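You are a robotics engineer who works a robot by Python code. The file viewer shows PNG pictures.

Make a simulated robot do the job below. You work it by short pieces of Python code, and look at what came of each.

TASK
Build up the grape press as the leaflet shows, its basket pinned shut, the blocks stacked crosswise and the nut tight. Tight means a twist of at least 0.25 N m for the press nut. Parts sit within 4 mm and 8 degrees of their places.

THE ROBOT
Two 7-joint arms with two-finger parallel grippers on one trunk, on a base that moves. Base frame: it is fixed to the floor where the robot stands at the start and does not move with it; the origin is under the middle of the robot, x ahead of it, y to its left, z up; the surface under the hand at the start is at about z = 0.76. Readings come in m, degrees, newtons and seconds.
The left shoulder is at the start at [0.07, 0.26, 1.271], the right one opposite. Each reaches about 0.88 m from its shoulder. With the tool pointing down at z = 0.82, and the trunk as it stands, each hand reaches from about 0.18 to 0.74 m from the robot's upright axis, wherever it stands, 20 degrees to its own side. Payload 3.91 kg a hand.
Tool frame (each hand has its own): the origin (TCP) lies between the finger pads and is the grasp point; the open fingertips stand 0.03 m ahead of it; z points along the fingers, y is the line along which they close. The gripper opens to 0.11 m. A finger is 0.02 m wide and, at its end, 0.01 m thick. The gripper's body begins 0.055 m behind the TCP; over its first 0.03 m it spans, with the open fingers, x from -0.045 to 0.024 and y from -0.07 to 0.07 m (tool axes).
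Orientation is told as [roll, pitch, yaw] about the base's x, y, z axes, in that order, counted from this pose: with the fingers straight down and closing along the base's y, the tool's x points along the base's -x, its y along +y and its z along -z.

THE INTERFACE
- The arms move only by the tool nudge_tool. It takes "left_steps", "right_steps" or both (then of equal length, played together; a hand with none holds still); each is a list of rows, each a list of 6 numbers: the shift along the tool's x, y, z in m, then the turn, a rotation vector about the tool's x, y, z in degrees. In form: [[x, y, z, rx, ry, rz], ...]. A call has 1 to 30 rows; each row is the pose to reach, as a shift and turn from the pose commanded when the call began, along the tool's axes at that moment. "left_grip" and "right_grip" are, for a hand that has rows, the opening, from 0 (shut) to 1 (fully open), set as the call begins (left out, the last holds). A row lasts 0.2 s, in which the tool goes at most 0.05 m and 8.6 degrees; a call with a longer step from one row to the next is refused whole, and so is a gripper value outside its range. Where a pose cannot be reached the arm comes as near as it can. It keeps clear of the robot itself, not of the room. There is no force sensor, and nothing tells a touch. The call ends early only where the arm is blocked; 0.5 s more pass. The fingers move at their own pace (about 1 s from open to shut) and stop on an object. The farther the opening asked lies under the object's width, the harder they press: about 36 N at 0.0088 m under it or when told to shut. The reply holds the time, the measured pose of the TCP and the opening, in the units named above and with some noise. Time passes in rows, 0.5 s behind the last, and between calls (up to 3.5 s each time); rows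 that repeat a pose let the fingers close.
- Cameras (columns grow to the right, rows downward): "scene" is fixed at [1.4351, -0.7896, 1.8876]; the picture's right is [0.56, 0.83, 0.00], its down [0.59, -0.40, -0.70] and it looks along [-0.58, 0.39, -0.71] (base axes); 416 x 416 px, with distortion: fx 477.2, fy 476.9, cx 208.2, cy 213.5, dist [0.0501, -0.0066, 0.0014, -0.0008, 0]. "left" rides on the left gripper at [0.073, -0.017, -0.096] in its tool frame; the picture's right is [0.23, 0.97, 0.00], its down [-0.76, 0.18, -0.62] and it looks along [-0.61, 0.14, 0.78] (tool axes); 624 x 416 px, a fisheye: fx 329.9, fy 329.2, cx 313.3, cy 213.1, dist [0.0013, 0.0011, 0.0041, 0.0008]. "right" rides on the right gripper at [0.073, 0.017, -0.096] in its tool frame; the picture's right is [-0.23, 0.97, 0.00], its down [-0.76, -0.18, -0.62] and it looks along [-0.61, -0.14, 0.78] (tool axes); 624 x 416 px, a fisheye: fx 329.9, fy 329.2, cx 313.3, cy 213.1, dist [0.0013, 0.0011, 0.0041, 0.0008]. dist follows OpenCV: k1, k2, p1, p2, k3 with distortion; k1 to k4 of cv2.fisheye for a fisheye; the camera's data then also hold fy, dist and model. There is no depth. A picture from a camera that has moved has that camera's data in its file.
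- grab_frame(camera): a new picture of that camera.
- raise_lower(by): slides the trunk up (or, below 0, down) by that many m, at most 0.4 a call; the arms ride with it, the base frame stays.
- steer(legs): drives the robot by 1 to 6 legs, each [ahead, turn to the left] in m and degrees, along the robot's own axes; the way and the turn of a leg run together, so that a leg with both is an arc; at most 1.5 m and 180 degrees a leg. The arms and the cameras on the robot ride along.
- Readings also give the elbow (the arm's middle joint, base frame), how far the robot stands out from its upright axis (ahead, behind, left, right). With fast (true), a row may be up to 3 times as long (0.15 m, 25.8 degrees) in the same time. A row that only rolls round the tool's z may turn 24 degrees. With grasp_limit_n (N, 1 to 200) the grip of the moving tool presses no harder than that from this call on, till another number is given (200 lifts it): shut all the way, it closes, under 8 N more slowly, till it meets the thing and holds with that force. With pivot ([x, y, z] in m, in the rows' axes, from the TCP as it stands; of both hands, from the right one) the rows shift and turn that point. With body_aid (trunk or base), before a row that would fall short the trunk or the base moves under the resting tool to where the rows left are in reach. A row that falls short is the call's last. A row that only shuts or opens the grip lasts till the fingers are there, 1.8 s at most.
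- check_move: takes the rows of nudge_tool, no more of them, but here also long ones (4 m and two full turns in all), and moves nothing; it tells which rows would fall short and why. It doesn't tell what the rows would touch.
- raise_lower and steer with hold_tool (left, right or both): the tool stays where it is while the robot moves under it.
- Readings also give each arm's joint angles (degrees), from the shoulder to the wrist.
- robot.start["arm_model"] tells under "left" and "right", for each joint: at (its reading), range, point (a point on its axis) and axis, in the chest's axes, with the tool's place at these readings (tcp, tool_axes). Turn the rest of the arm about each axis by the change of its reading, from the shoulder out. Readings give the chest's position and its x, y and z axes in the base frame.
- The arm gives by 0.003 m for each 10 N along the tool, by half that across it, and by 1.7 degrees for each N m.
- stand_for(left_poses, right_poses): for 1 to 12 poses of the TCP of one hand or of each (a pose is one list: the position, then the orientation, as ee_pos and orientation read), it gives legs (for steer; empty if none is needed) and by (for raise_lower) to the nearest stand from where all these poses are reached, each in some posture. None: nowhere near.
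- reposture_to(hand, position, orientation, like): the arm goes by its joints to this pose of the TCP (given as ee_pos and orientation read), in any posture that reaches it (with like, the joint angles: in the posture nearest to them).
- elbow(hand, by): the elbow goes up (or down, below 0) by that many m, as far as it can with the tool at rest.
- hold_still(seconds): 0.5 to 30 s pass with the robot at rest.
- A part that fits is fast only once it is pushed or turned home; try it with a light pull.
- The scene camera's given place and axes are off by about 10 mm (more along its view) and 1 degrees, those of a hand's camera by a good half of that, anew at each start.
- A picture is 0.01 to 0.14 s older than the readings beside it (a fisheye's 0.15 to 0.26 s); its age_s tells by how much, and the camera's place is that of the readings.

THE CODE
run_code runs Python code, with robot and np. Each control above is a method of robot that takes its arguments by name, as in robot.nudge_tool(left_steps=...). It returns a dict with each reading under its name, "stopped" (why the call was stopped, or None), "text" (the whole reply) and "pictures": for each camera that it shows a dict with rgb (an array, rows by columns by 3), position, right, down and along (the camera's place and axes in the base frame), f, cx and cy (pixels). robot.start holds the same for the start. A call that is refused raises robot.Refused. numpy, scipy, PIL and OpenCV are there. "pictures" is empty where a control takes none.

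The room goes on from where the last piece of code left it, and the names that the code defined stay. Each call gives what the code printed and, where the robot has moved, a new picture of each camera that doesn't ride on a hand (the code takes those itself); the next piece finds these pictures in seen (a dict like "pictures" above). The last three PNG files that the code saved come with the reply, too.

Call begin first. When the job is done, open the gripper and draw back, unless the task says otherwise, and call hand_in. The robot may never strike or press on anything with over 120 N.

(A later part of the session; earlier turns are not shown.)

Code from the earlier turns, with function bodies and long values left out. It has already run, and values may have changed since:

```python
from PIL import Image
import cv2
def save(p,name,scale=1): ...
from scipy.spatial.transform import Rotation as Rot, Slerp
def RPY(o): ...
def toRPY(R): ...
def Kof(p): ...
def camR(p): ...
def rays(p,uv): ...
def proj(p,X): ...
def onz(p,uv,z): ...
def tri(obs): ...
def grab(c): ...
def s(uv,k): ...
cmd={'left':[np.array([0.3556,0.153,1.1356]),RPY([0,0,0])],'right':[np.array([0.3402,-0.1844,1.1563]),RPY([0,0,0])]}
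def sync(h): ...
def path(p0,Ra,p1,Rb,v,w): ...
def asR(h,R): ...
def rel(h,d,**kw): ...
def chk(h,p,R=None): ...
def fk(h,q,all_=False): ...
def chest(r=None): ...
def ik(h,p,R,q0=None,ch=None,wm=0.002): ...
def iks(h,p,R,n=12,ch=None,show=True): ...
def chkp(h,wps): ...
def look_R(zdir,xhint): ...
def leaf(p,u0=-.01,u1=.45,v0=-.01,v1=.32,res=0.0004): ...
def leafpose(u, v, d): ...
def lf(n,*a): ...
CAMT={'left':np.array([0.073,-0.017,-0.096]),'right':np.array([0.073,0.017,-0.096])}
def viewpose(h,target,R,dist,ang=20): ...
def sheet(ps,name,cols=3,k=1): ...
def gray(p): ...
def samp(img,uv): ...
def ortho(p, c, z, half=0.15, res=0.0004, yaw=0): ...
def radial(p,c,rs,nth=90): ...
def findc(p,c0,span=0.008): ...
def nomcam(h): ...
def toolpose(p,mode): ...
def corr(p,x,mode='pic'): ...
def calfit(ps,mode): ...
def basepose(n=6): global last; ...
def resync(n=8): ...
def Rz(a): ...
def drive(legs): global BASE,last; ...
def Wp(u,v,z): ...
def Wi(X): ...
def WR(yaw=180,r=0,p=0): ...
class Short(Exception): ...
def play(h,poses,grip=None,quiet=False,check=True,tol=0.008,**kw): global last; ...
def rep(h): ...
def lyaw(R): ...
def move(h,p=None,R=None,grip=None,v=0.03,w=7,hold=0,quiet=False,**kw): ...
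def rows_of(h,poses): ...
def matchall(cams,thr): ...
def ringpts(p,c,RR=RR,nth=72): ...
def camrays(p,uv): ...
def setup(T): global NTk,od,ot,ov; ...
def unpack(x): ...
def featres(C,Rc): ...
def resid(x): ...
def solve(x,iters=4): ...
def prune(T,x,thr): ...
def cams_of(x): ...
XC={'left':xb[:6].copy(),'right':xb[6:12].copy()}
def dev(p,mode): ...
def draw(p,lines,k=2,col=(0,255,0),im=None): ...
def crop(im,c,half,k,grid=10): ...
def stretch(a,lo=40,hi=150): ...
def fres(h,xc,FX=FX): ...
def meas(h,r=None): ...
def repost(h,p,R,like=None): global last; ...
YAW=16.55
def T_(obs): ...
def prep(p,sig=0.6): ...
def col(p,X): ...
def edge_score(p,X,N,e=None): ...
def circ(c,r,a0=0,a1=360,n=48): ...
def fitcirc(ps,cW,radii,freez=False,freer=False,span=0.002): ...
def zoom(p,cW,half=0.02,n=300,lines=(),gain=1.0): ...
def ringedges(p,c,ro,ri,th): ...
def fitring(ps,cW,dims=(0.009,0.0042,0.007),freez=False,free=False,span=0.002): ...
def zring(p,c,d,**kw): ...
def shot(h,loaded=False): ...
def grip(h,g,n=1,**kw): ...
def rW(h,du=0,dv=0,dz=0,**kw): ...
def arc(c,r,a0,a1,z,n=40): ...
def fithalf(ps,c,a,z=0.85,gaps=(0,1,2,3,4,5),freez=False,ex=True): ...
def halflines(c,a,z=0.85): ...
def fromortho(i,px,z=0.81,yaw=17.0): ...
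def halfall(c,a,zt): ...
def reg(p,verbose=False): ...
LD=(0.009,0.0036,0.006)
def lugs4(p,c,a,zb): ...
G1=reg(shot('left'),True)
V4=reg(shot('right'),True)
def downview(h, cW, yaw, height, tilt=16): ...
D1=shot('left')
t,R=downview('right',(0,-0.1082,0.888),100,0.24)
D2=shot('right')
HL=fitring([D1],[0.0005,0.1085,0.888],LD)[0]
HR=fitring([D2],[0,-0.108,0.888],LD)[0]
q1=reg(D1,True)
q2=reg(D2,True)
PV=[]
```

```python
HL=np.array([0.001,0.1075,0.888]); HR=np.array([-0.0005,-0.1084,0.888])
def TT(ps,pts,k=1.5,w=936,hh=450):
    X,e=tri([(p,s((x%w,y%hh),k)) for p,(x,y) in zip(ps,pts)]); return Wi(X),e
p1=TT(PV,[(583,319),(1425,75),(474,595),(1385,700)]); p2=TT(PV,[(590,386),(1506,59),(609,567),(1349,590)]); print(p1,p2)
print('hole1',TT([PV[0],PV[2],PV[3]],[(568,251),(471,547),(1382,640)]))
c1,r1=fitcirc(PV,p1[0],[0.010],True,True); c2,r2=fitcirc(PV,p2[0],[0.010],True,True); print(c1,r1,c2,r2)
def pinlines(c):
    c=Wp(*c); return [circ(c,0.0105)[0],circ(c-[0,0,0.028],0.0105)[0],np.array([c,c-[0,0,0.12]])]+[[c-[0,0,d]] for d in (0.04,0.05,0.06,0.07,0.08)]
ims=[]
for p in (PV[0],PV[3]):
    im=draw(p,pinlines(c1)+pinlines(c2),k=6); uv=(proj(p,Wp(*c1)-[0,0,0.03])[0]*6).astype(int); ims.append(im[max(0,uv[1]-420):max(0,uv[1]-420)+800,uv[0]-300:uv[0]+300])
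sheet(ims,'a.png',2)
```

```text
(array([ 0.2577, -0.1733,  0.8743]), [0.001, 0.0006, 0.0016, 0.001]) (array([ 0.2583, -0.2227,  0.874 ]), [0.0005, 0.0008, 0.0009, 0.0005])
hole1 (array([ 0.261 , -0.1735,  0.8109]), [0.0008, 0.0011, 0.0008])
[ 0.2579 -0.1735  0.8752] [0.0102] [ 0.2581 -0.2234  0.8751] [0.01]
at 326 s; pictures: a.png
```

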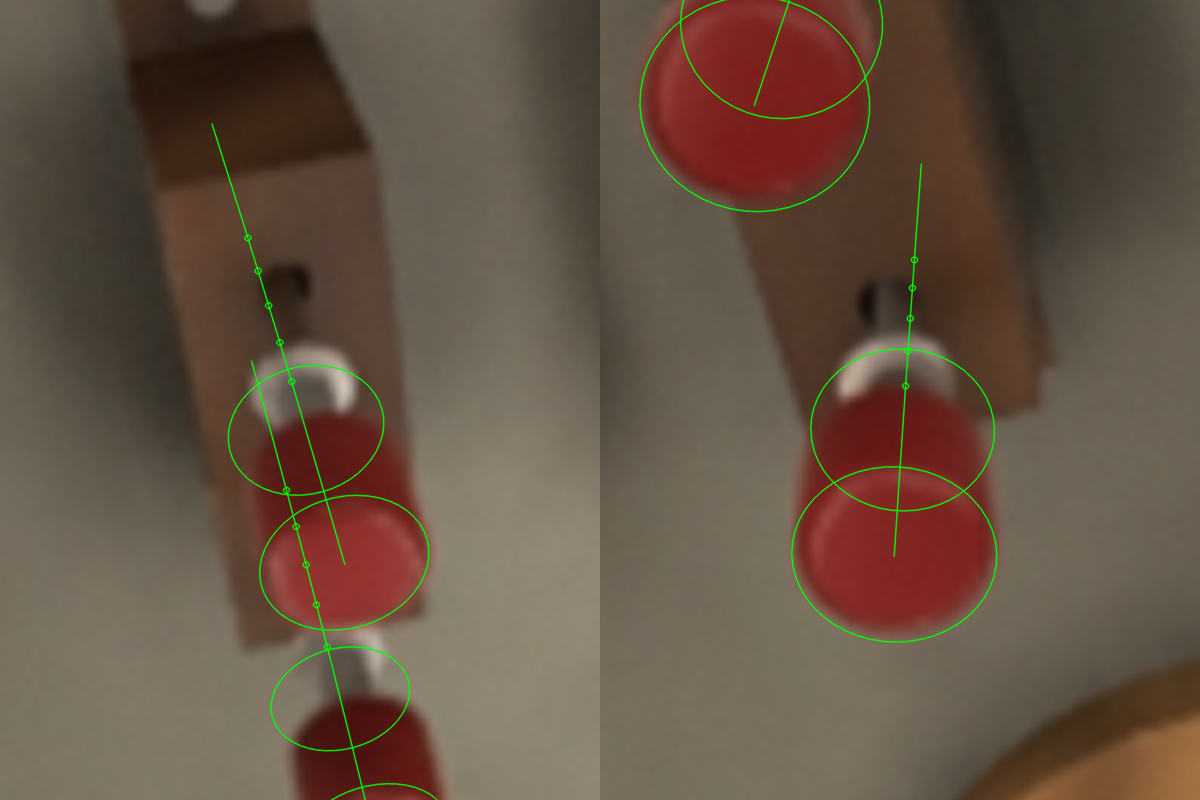

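```python
move('right',Wp(0.2605,-0.2234,0.935),WR(90),grip=0.45,hold=3); last=robot.hold_still(seconds=0.5); p=shot('right')
c,_=fitcirc([p],[0.2581,-0.2234,0.875],[0.0098]); print(c,Wi(p['tool'][0]))
im=draw(p,[circ(Wp(*c),0.01)[0],np.array([Wp(*c),Wp(*c)-[0,0,0.065]])],k=3); Image.fromarray(im[150:950,500:1400]).save('a.png')
```

```text
right W [ 0.2616 -0.2236  0.9351] w 0.0496 | err(W) mm [ 1.1 -0.2  0.1] deg [-0.3 -0.2  0.1] | q [90.0, 15.6, -114.5, 49.2, -71.1, 15.4, 37.1] 
[ 0.2575 -0.2241  0.875 ] [ 0.2613 -0.2231  0.9349]
at 328 s; pictures: scene, a.png
```

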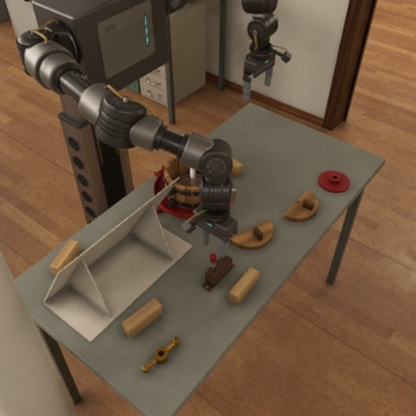

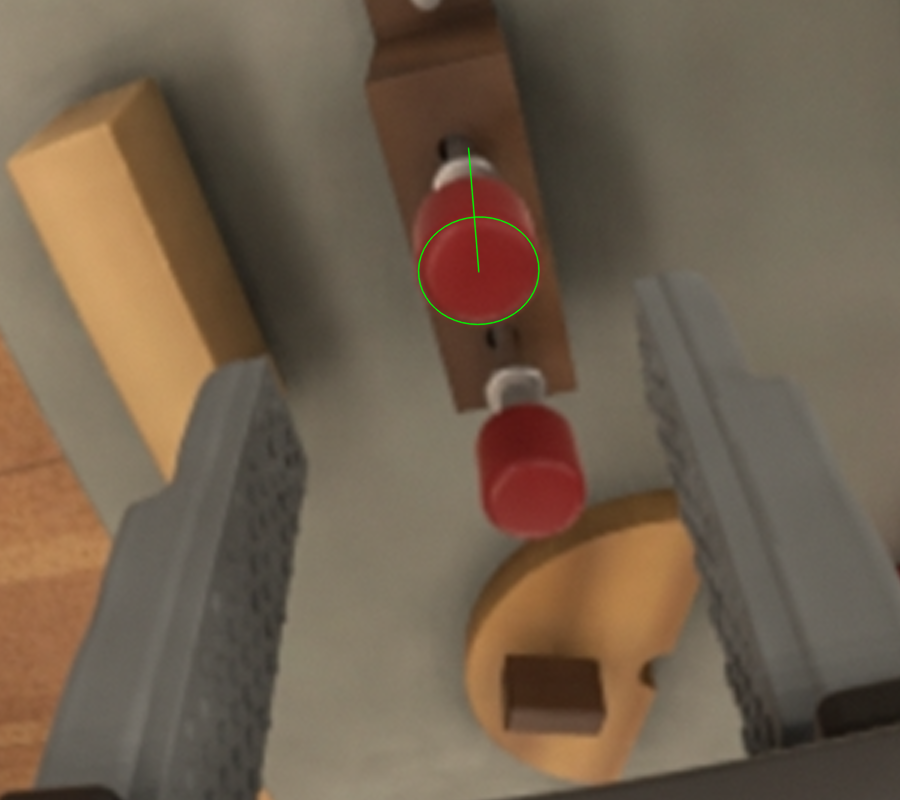

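```python
move('right',Wp(0.260,-0.2238,0.880),v=0.012,hold=1)
grip('right',0.0,3,grasp_limit_n=30); Pg=shot('right')
move('right',Wp(0.260,-0.2238,0.95),v=0.008,hold=1); move('right',Wp(0.25,-0.12,1.0),hold=2); Ph=shot('right')
def toolpt(p,x): return p['tool'][0]+p['tool'][1]@np.array(x,float)
ims=[]
for p in (Pg,Ph):
    im=draw(p,[np.array([toolpt(p,[0,0,0.005]),toolpt(p,[0,0,0.125])])]+[[toolpt(p,[0,0,z])] for z in (0.045,0.065,0.085,0.105,0.115)],k=4); ims.append(im[300:1300,950:1550])
sheet(ims,'a.png',2)
```

```text
right W [ 0.2604 -0.225   0.8807] w 0.0496 | err(W) mm [ 0.4 -1.2  0.7] deg [-0.3 -0.2  0.1] | q [84.2, 13.5, -115.9, 43.2, -66.7, 15.2, 35.0] 
right W [ 0.261  -0.2245  0.8808] w 0.0199 | err(W) mm [ 1.  -0.7  0.8] deg [-0.3 -0.1  0.1] | q [84.2, 13.2, -116.2, 42.5, -66.7, 15.6, 34.7] 
right W [ 0.26   -0.2229  0.9524] w 0.0199 | err(W) mm [-0.   0.9  2.4] deg [-0.3 -0.1  0.1] | q [92.0, 16.4, -114.7, 51.8, -72.0, 16.0, 38.4] 
right W [ 0.2487 -0.1204  1.001 ] w 0.0199 | err(W) mm [-1.3 -0.4  1. ] deg [ 0.1  0.2 -0. ] | q [97.5, 7.3, -116.3, 56.2, -72.6, 20.3, 51.2]
at 335 s; pictures: scene, a.png
```

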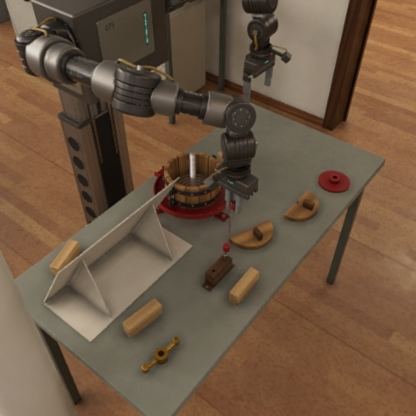

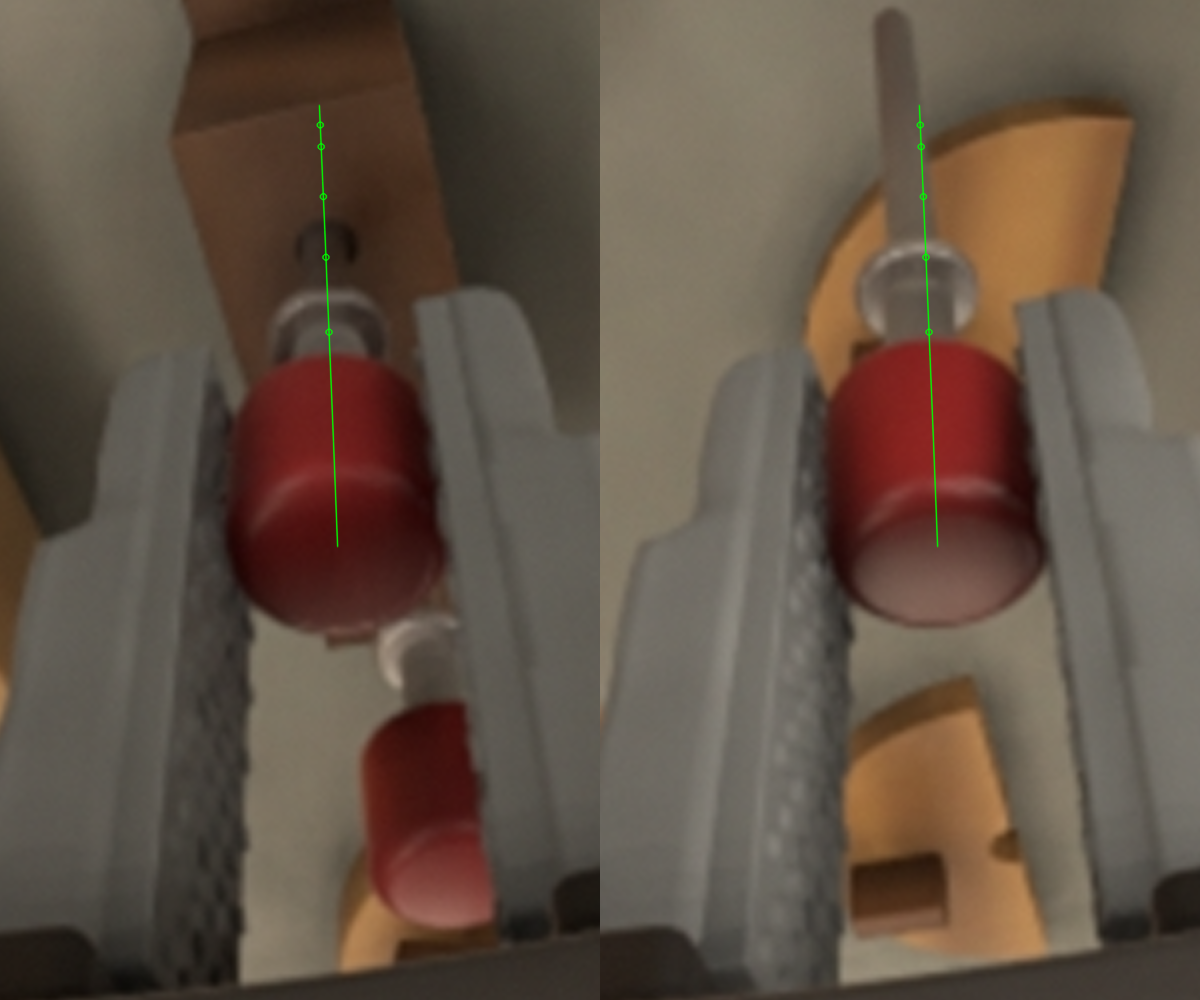

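```python
def Ry(a): return Rot.from_euler('y',a,degrees=True).as_matrix()
def Rx(a): return Rot.from_euler('x',a,degrees=True).as_matrix()
move('right',Wp(0.2,-0.06,1.03),WR(130),quiet=True); move('right',Wp(0.17,-0.02,1.02),WR(180),hold=2); Ph=shot('right')
R=WR(270)@Ry(-30); t=viewpose('left',Wp(0.175,-0.02,0.95),R,0.30,24); print(Wi(t))
move('left',t,R,hold=2); Lv=shot('left')
def axisline(p): return [np.array([toolpt(p,[0,0,0.005]),toolpt(p,[0,0,0.125])])]+[[toolpt(p,[0,0,z])] for z in (0.005,0.025,0.045,0.065,0.085,0.105,0.125)]
im=draw(Lv,axisline(Ph),k=4); im2=draw(Ph,axisline(Ph),k=4)
sheet([im[0:1000,950:1550],im2[200:1200,950:1550]],'a.png',2)
```

```text
right W [ 0.1698 -0.0197  1.0202] w 0.0199 | err(W) mm [-0.2  0.3  0.2] deg [-0.1  0.1  0.1] | q [108.0, 0.5, -124.0, 80.2, -59.5, 23.2, -8.8] 
[0.1681 0.1107 1.0791]
left W [0.1682 0.1117 1.0775] w 0.1101 | err(W) mm [ 0.1  1.  -1.6] deg [0.3 0.1 0. ] | q [100.4, 25.0, -101.2, 91.3, -54.3, 20.2, 72.7]
at 342 s; pictures: scene, a.png
```

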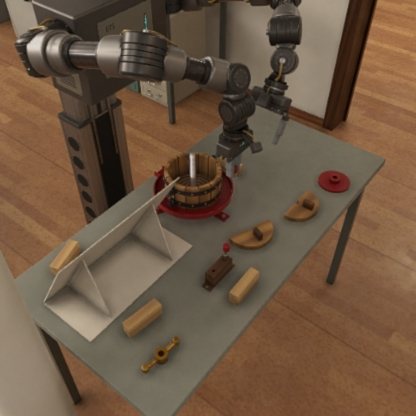

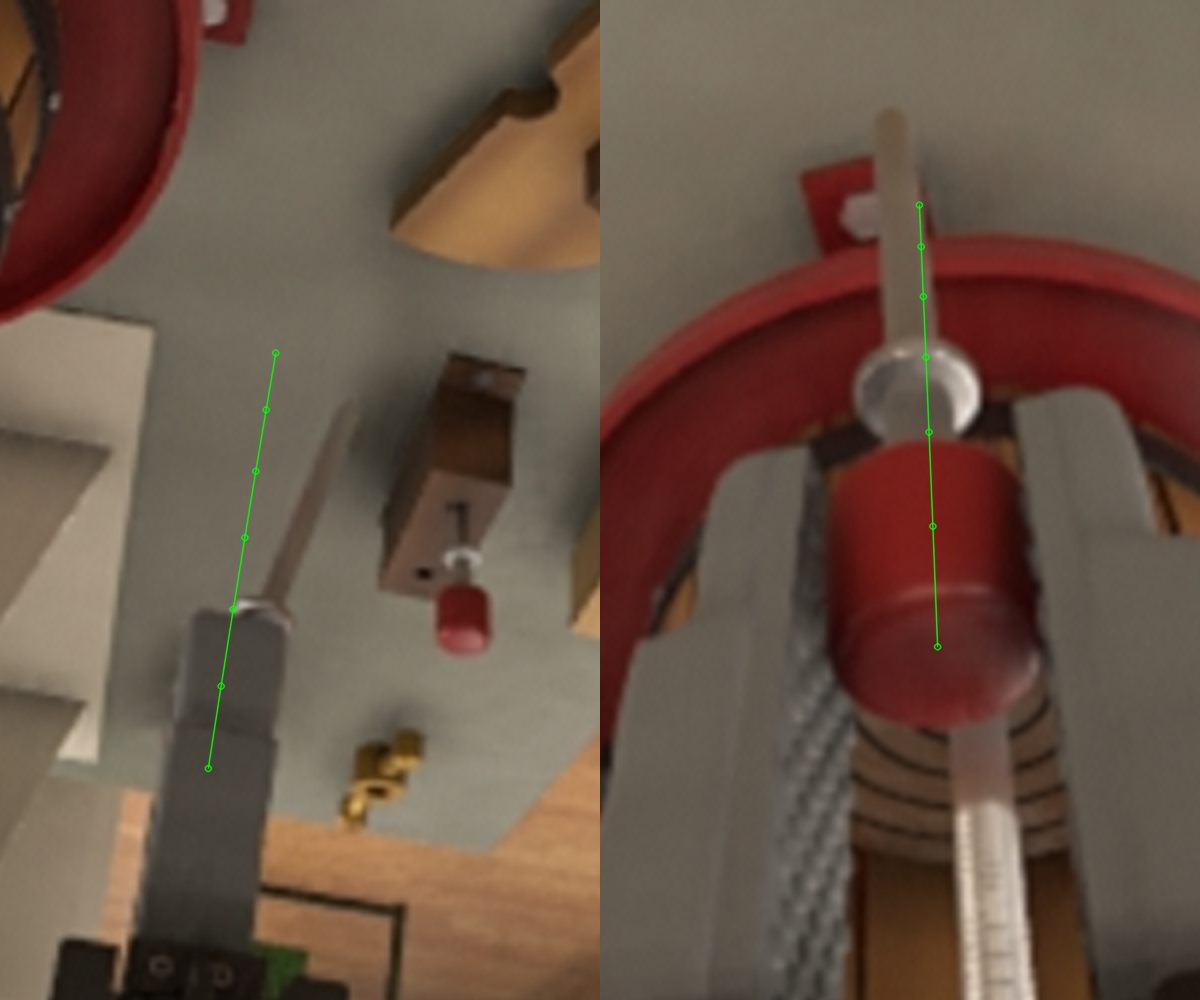

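```python
def ontoolplane(p,uv,tool,y=0.0):
    t,R=tool; d=rays(p,uv)@R; c=(p['position']-t)@R; return c+d*((y-c[1])/d[:,1])[:,None]
Q=ontoolplane(Lv,s([(950+353,398),(950+340,425),(950+272,597)],4),Ph['tool']); print(Q)
X,e=tri([(Lv,s((950+350,403),4)),(Ph,s((891+350,315),4))]); print((X-Ph['tool'][0])@Ph['tool'][1],e)
d=Q[1]-Q[2]; print(np.degrees(np.arctan2(d[0],d[2])))
def pinmodel(p,x):
    # x: head-top centre (x,y,z) and tilt about y, x
    R=Ry(x[3])@Rx(x[4]); t,Rt=p['tool']
    return lambda d,r=0,a=0: t+(np.array(x[:3])+np.c_[r*np.cos(a),r*np.sin(a),d+0*np.atleast_1d(a)]@R.T)@Rt.T
def pinL(p,x,L=0.112):
    m=pinmodel(p,x); a=np.linspace(0,2*np.pi,40)
    return [m(0.001,0.01,a),m(0.02,0.01,a),m(0.041,0.007,a),m(L-0.006,0.0025,a),np.vstack([m(0),m(L)])]
xp=[-0.002,0,0.004,9.5,0]
im=draw(Lv,pinL(Ph,xp),k=4); im2=draw(Ph,pinL(Ph,xp),k=4); im3=draw(Pg,pinL(Pg,[-0.0012,0,0.005,0,0]),k=4)
sheet([im[200:1000,1000:1450],im2[250:1050,1050:1500],im3[300:1100,1050:1500]],'a.png',3)
```

```text
[[0.0214 0.     0.1149]
 [0.0189 0.     0.1049]
 [0.0083 0.     0.0501]]
[ 0.0203 -0.0001  0.1126] [0.0005, 0.0005]
10.910437425014024
at 342 s; pictures: a.png
```

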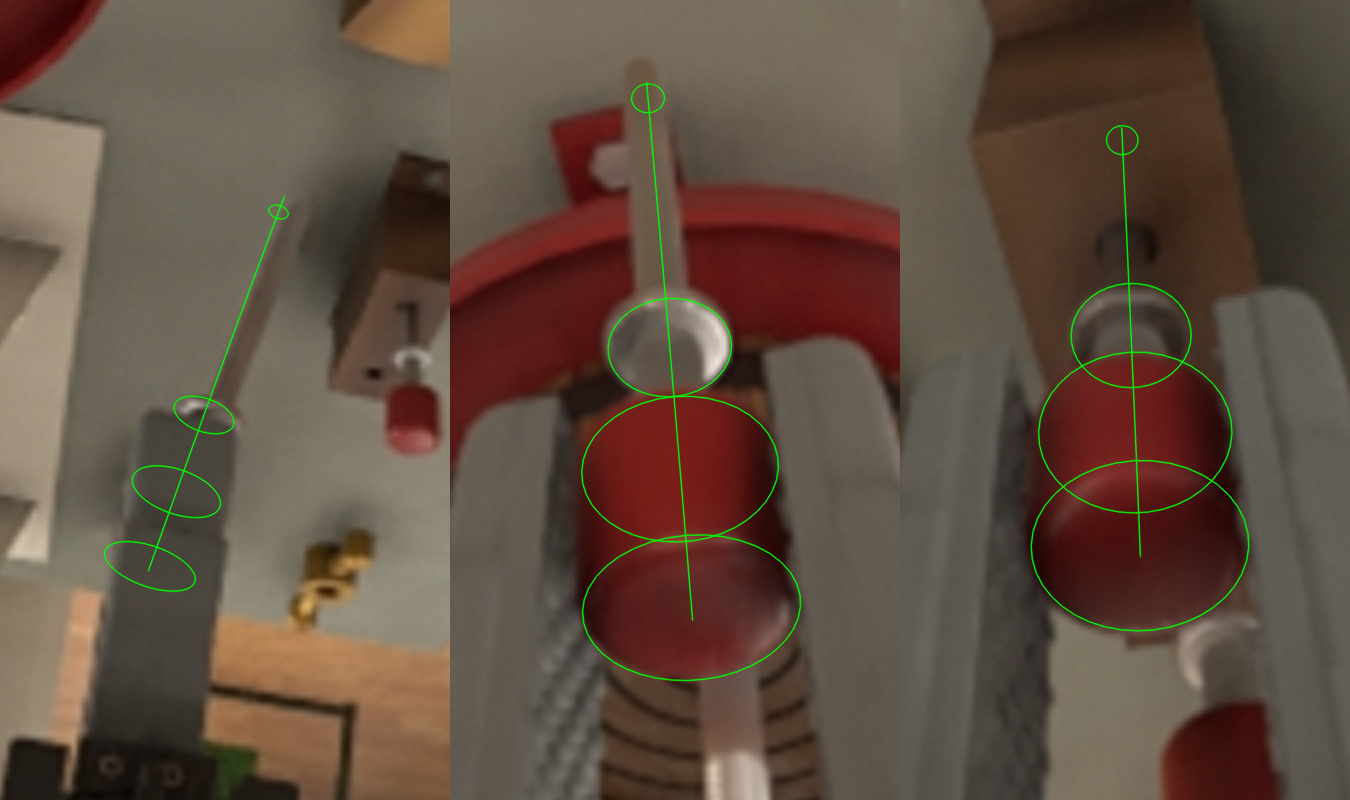

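```python
TIP=np.array([0.0205,0,0.114]); Rp=WR(260)@Ry(-11)
def tipto(h,cW,R,tip,**kw): return move(h,Wp(*cW)-R@tip,R,**kw)
for z in (0.90,0.82):
    q,e,m=ik('right',Wp(HL[0],HL[1],z)-Rp@TIP,Rp); print(np.round(q),e,m)
move('left',Wp(0.12,0.33,1.12),WR(200),quiet=True)
move('right',Wp(0.17,0.0,1.11),quiet=True)
tipto('right',(0.06,0.10,0.99),Rp,TIP,quiet=True)
tipto('right',(HL[0],HL[1],0.93),Rp,TIP,quiet=True)
tipto('right',(HL[0],HL[1],0.896),Rp,TIP,v=0.01,hold=2); Q1=shot('right')
R=WR(180)@Ry(-25); t=viewpose('left',Wp(*HL),R,0.30,22); print(Wi(t))
def tipin(p,tip,z):
    t,R=p['tool']; X=t+R@tip; return Wi(X)
print('tip',tipin(Q1,TIP,0),'lug',fitring([Q1],HL,LD)[0])
uv=proj(Q1,Wp(*HL))[0]
Image.fromarray(crop(Q1,uv,50,10)).save('a.png')
```

```text
[ 111.  -21. -116.   90.  -66.   25.  -60.] 4.517549412321282e-05 1.5131590034593998
[  98.  -23. -119.   84.  -69.   16.  -64.] 5.087129480511522e-05 0.4180192045869511
right W [0.0005 0.1076 1.0113] w 0.0199 | err(W) mm [-0.8 -1.5 -0.5] deg [ 0.1  0.3 -0.2] | q [110.9, -21.7, -116.9, 90.6, -64.7, 25.3, -59.1] 
[0.113  0.1144 1.0358]
tip [-0.0001  0.1069  0.8958] lug [-0.0006  0.1052  0.888 ]
at 352 s; pictures: scene, a.png
```

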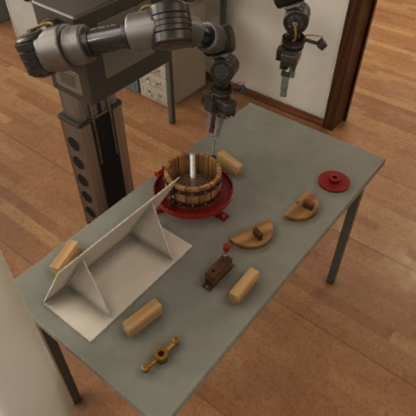

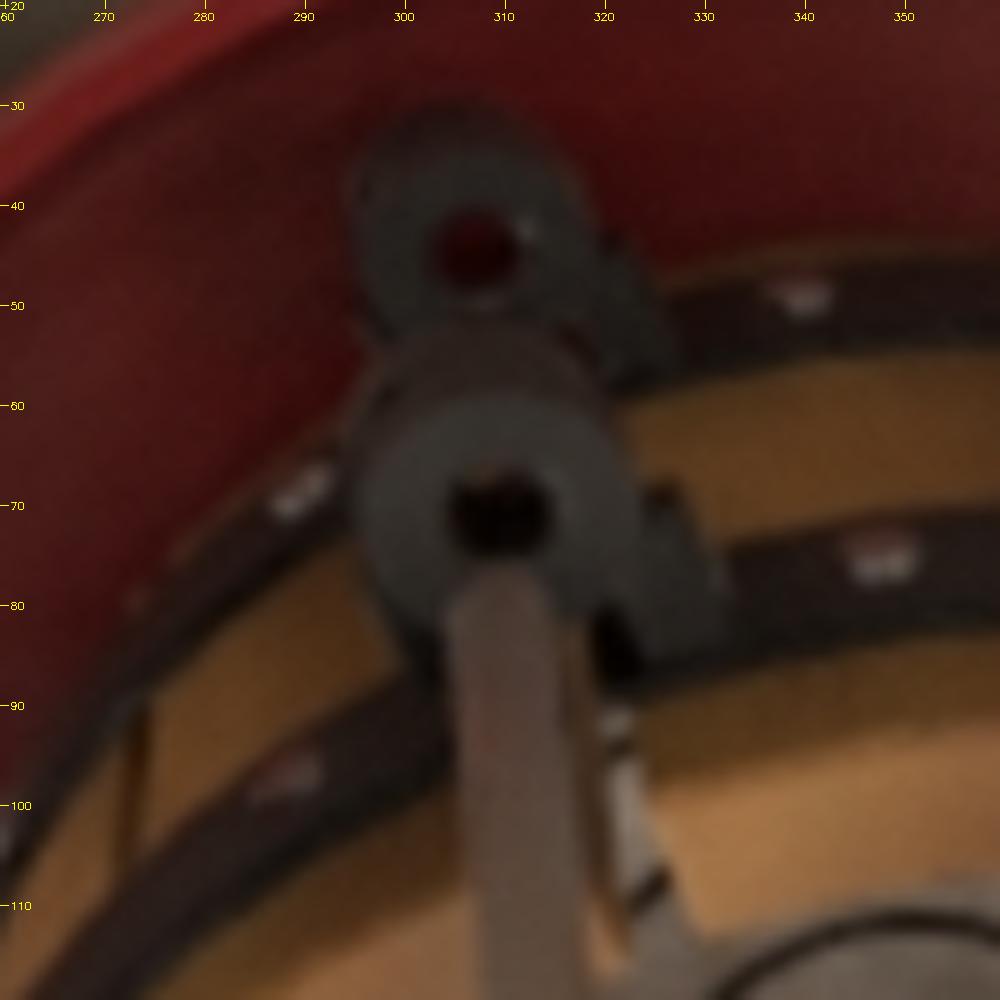

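```python
R=WR(190)@Ry(-42); t=viewpose('left',Wp(*HL),R,0.30,18); print(Wi(t)); print(ik('left',t,R))
R=WR(235)@Ry(-40); t=viewpose('left',Wp(*HL),R,0.30,18); print(Wi(t)); print(ik('left',t,R))
R=WR(200)@Ry(-32); t=viewpose('left',Wp(*HL),R,0.32,28); print(Wi(t)); print(ik('left',t,R))
```

```text
[0.1382 0.1387 1.015 ]
(array([ 101.597 ,   -6.7545, -147.    ,   54.0958,  -59.9548,   80.0014,  -23.0293]), np.float64(0.01216781913481028), np.float64(3.927254965674365e-09))
[0.0733 0.2229 1.0199]
(array([  95.7985,   38.1049, -108.6087,   95.9004,  -56.6868,   39.5465,   28.58  ]), np.float64(7.290847311976404e-06), np.float64(27.313249253717068))
[0.1517 0.1714 1.0048]
(array([ 102.2462,    2.0708, -138.5462,   59.9339,  -59.3719,   64.8285,  -12.8158]), np.float64(4.939147768218073e-05), np.float64(8.453752789907298))
at 352 s; pictures: none, as the robot has not moved
```

```python
move('left',t+Rz(YAW)@[0.02,0.08,0.04],R,quiet=True); move('left',t,R,hold=2); Lv=shot('left'); Q1=shot('right')
def bright(im,g=0.6): return (255*(im/255.)**g).astype(np.uint8)
def viewhole(p,H,half=36,k=9,extra=()):
    uv=proj(p,Wp(*H))[0]; q=dict(p); q['rgb']=bright(p['rgb'])
    im=draw(q,[circ(Wp(*H),0.0043)[0],np.array([Wp(*H)-[0,0,0.06],Wp(*H)+[0,0,0.08]])]+list(extra),k=k)
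    x,y=((uv+.5)*k).astype(int); im=cv2.copyMakeBorder(im,600,600,600,600,0)
    return im[y+600-half*k:y+600+int(half*1.5)*k,x+600-half*k:x+600+half*k]
sheet([viewhole(Lv,HL),viewhole(Q1,HL)],'a.png',2)
```

```text
Traceback (most recent call last):
  File "code68", line 2, in <module>
    move('left',t+Rz(YAW)@[0.02,0.08,0.04],R,quiet=True); move('left',t,R,hold=2); Lv=shot('left'); Q1=shot('right')
    ~~~~^^^^^^^^^^^^^^^^^^^^^^^^^^^^^^^^^^^^^^^^^^^^^^^^
  File "code24", line 37, in move
    return play(h,ps,grip,quiet,**kw)
  File "code24", line 11, in play
    if 'every row is in reach' not in r['text']: raise Short(r['text'])
                                                 ^^^^^^^^^^^^^^^^^^^^^^
Short: left hand would fall short: row 5 (row 5: joint 3 at its end (1 is at the shoulder); short by 0.003 m and 1.0 degrees; the last pose is in reach with the trunk moved by 0.05 m; with body_aid the robot looks for a place from which the rows are in reach)
at 352 s; pictures: scene
```

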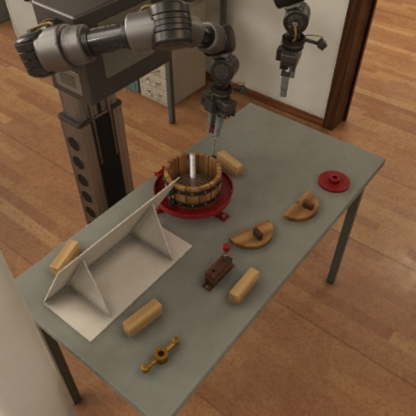

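```python
R=WR(205)@Ry(-27); t=viewpose('left',Wp(*HL),R,0.32,32); print(Wi(t))
move('left',t+Rz(YAW)@[0.0,0.07,0.0],R,quiet=True); move('left',t,R,hold=2); Lv=shot('left'); Q1=shot('right')
def bright(im,g=0.6): return (255*(im/255.)**g).astype(np.uint8)
def viewhole(p,H,half=36,k=9,extra=()):
    uv=proj(p,Wp(*H))[0]; q=dict(p); q['rgb']=bright(p['rgb'])
    im=draw(q,[circ(Wp(*H),0.0043)[0],np.array([Wp(*H)-[0,0,0.06],Wp(*H)+[0,0,0.08]])]+list(extra),k=k)
    x,y=((uv+.5)*k).astype(int); im=cv2.copyMakeBorder(im,600,600,600,600,0)
    return im[y+600-half*k:y+600+int(half*1.5)*k,x+600-half*k:x+600+half*k]
sheet([viewhole(Lv,HL),viewhole(Q1,HL)],'a.png',2)
```

```text
[0.1468 0.1849 0.9999]
left W [0.1464 0.1876 1.0003] w 0.1101 | err(W) mm [-0.4  2.7  0.4] deg [-0.1 -0.3 -0.2] | q [101.5, 10.6, -126.0, 68.4, -65.8, 49.2, -8.6]
at 355 s; pictures: scene, a.png
```

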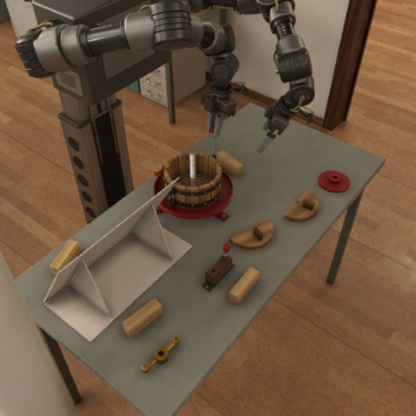

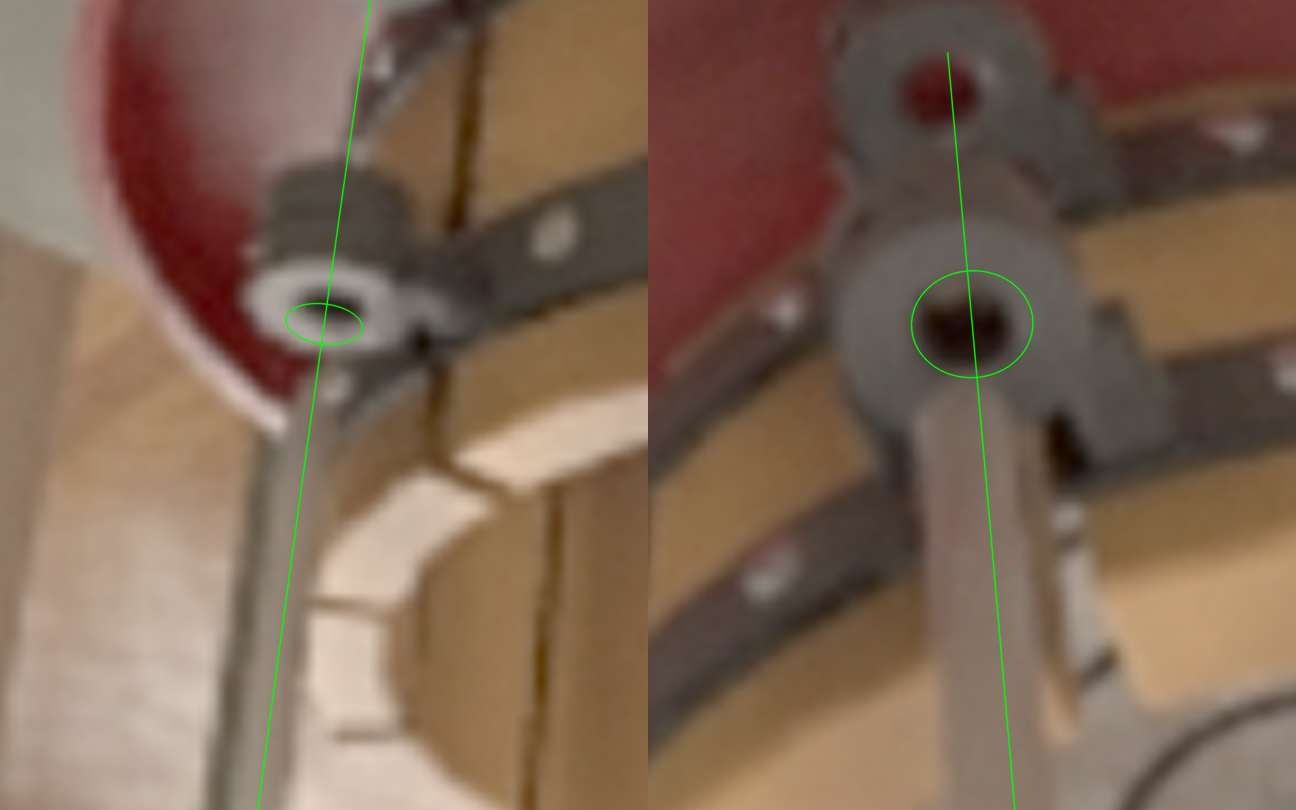

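```python
H=HL+[0.0004,0,0]
tipto('right',(H[0],H[1],0.884),Rp,TIP,v=0.003,hold=1)
Lv=shot('left')
tipto('right',(H[0],H[1],0.868),Rp,TIP,v=0.004,hold=1)
Lv2=shot('left'); Q1=shot('right')
sheet([viewhole(Lv,HL,45,6),viewhole(Lv2,HL,45,6),viewhole(Q1,HL,45,6)],'a.png',3)
```

```text
right W [0.0035 0.1095 0.9991] w 0.0199 | err(W) mm [ 1.9  0.4 -0.7] deg [ 0.1  0.4 -0.1] | q [109.7, -22.1, -117.9, 89.8, -64.2, 24.5, -59.5] 
right W [-0.0001  0.1083  0.9828] w 0.0199 | err(W) mm [-1.8 -0.8 -1. ] deg [ 0.3  0.  -0.3] | q [107.7, -22.6, -119.1, 89.5, -63.6, 22.5, -59.0]
at 357 s; pictures: scene, a.png
```

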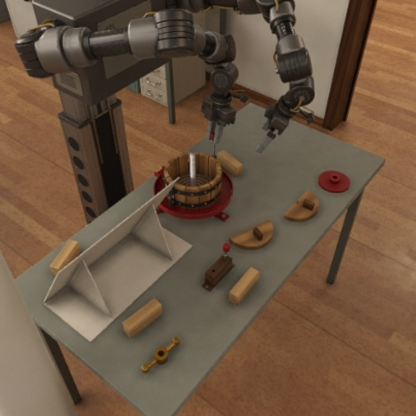

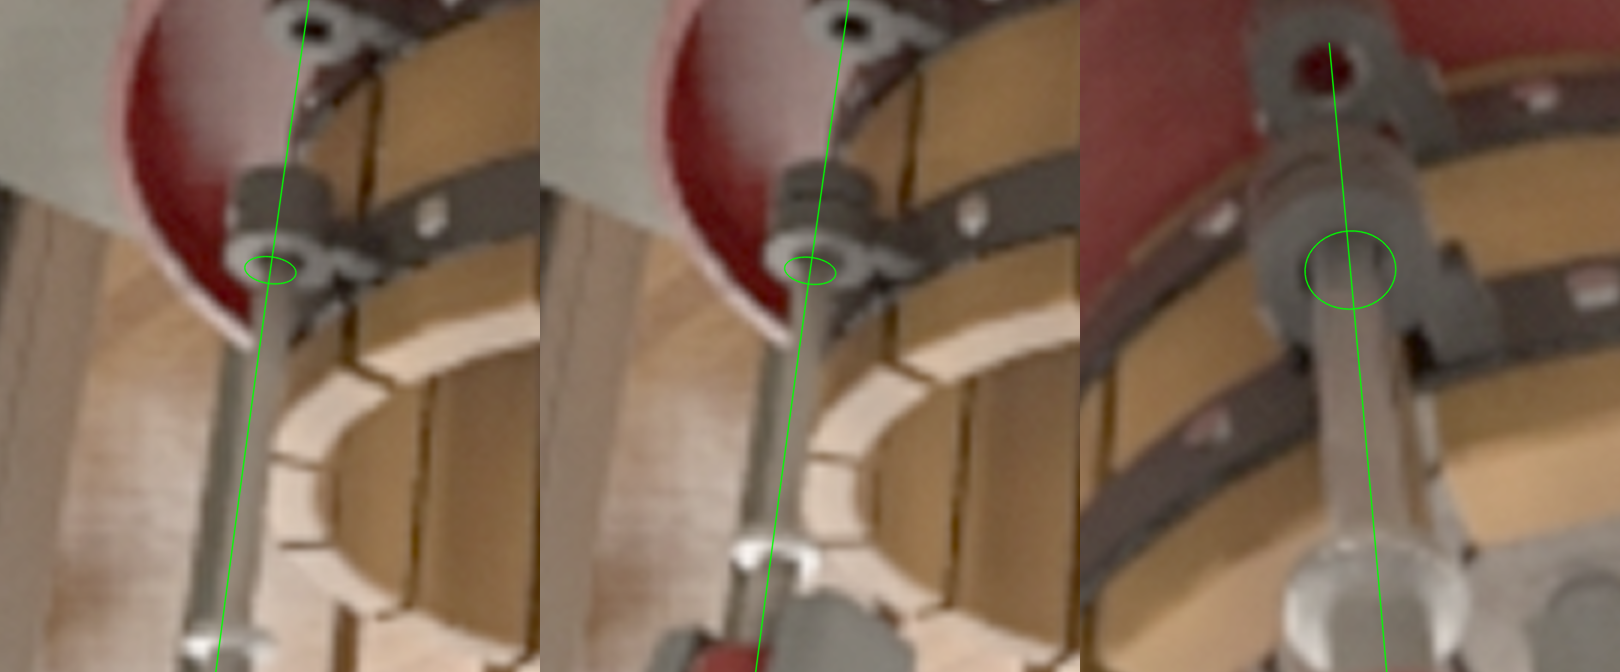

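```python
def descend(h,R,tip,H,zs,v=0.004,lim=0.0035):
    for z in zs:
        tipto(h,(H[0],H[1],z),R,tip,v=v,hold=1)
        if meas(h)[0][2]-cmd[h][0][2]>lim: print('resist at',z); return False
    return True
descend('right',Rp,TIP,H,[0.842,0.833,0.826,0.821])
Lv2=shot('left'); Q1=shot('right')
sheet([viewhole(Lv2,HL-[0,0,0.02],60,6),viewhole(Q1,HL-[0,0,0.02],60,6)],'a.png',2)
```

```text
right W [0.0008 0.1079 0.9595] w 0.0199 | err(W) mm [-0.9 -1.3  1.7] deg [ 0.3  0.  -0.3] | q [102.6, -22.5, -118.8, 87.2, -66.5, 18.7, -61.1] 
right W [0.0014 0.1099 0.9496] w 0.0199 | err(W) mm [-0.3  0.8  0.8] deg [ 0.3 -0.1 -0.2] | q [101.5, -22.9, -119.7, 86.3, -66.0, 18.0, -61.4] 
right W [0.0017 0.1093 0.9417] w 0.0199 | err(W) mm [ 0.   0.2 -0.1] deg [ 0.3  0.  -0.3] | q [100.6, -23.1, -120.4, 85.7, -65.7, 17.6, -61.7] 
right W [0.0025 0.1097 0.9376] w 0.0199 | err(W) mm [0.8 0.6 0.8] deg [ 0.2  0.1 -0.3] | q [100.0, -23.4, -121.0, 85.1, -65.5, 17.3, -61.9]
at 362 s; pictures: scene, a.png
```

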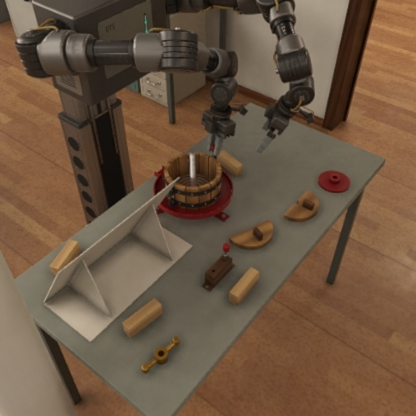

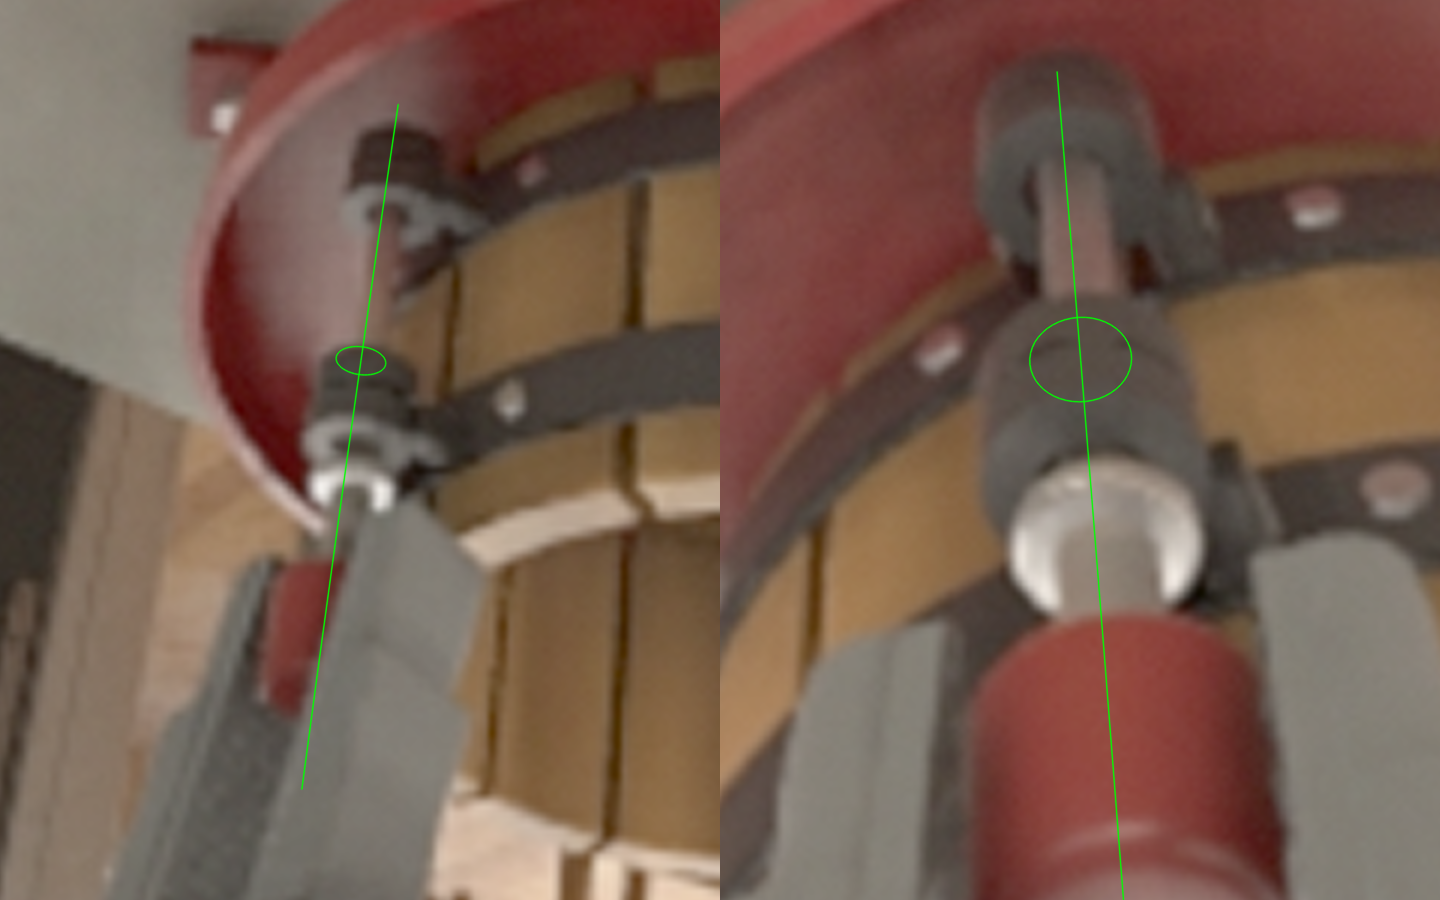

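```python
descend('right',Rp,TIP,H,[0.816,0.812,0.809],v=0.002)
Lv2=shot('left'); Q1=shot('right',True)
sheet([viewhole(Lv2,HL-[0,0,0.02],60,6),viewhole(Q1,HL-[0,0,0.02],60,6)],'a.png',2)
```

```text
right W [0.0007 0.109  0.9326] w 0.0199 | err(W) mm [-1.  -0.1  0.8] deg [ 0.3  0.  -0.2] | q [96.5, -22.7, -118.9, 83.8, -69.0, 14.1, -63.7] 
right W [0.0006 0.1091 0.9326] w 0.0199 | err(W) mm [-1.1 -0.1  4.8] deg [ 0.3 -0.2 -0. ] | q [96.4, -22.7, -119.0, 83.6, -69.1, 14.1, -63.7] 
resist at 0.812
at 363 s; pictures: scene, a.png
```

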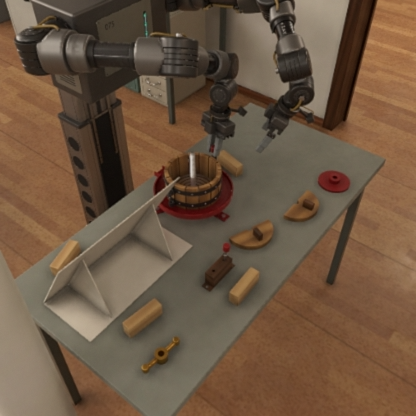

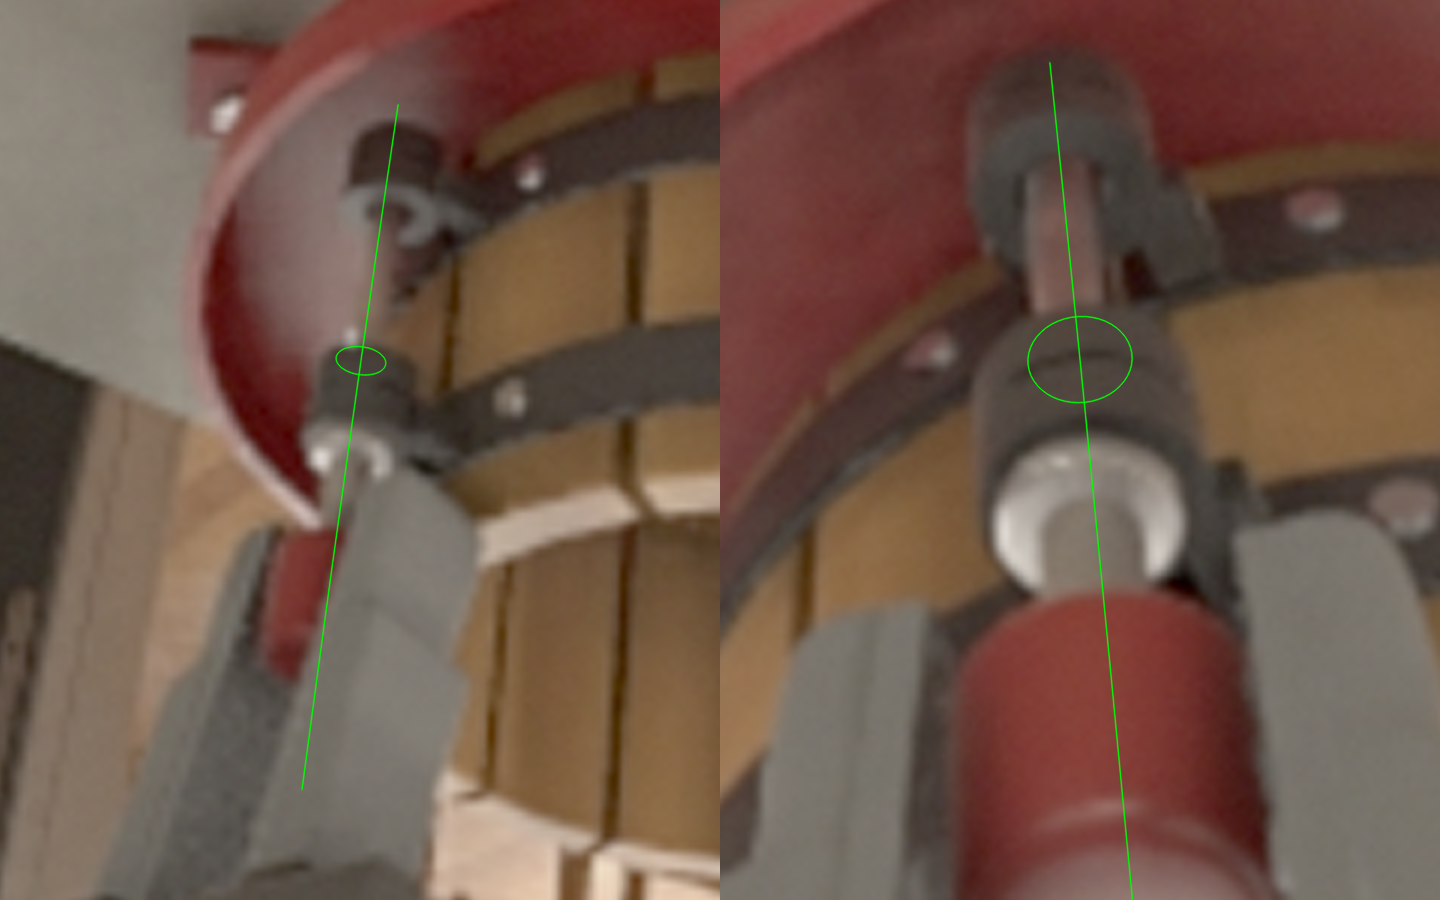

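```python
tipto('right',(H[0],H[1],0.8155),Rp,TIP,v=0.003,quiet=True)
grip('right',0.36,2)
move('right',cmd['right'][0]-Rp[:,2]*0.05,v=0.012,quiet=True)
move('right',Wp(0.0,0.08,1.07),quiet=True)
Lv2=shot('left')
move('left',Wp(0.14,0.33,1.08),WR(180),quiet=True)
move('right',Wp(0.16,-0.04,1.08),WR(170),quiet=True); move('right',Wp(0.24,-0.10,1.0),WR(130),quiet=True)
move('right',Wp(0.24,-0.14,0.96),WR(180),hold=2); Pa_=shot('right')
move('right',Wp(0.2605,-0.1735,0.935),WR(90),grip=0.45,hold=3); p=shot('right')
c,_=fitcirc([p,Pa_],[0.2581,-0.1735,0.875],[0.0098],span=0.005); print(c,Wi(p['tool'][0]))
sheet([viewhole(Lv2,HL,60,5),viewhole(Pa_,c*[1,1,0]+[0,0,0.84],60,5),viewhole(p,c*[1,1,0]+[0,0,0.84],60,5)],'a.png',3)
```

```text
right W [0.0014 0.108  0.9315] w 0.0397 | err(W) mm [-0.3 -1.1  0.2] deg [ 0.1 -0.  -0.1] | q [96.4, -22.7, -119.1, 83.5, -69.0, 14.2, -63.8] 
right W [ 0.2384 -0.1401  0.9598] w 0.0397 | err(W) mm [-1.6 -0.1 -0.2] deg [0.3 0.1 0.2] | q [98.5, 9.4, -127.2, 64.1, -60.3, 22.7, -31.5] 
right W [ 0.2602 -0.174   0.9369] w 0.05 | err(W) mm [-0.3 -0.5  1.9] deg [ 0.2 -0.  -0.1] | q [88.0, 11.1, -108.6, 46.6, -74.4, 11.5, 38.3] 
[ 0.2648 -0.1692  0.875 ] [ 0.2603 -0.1738  0.9357]
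at 379 s; pictures: scene, a.png
```

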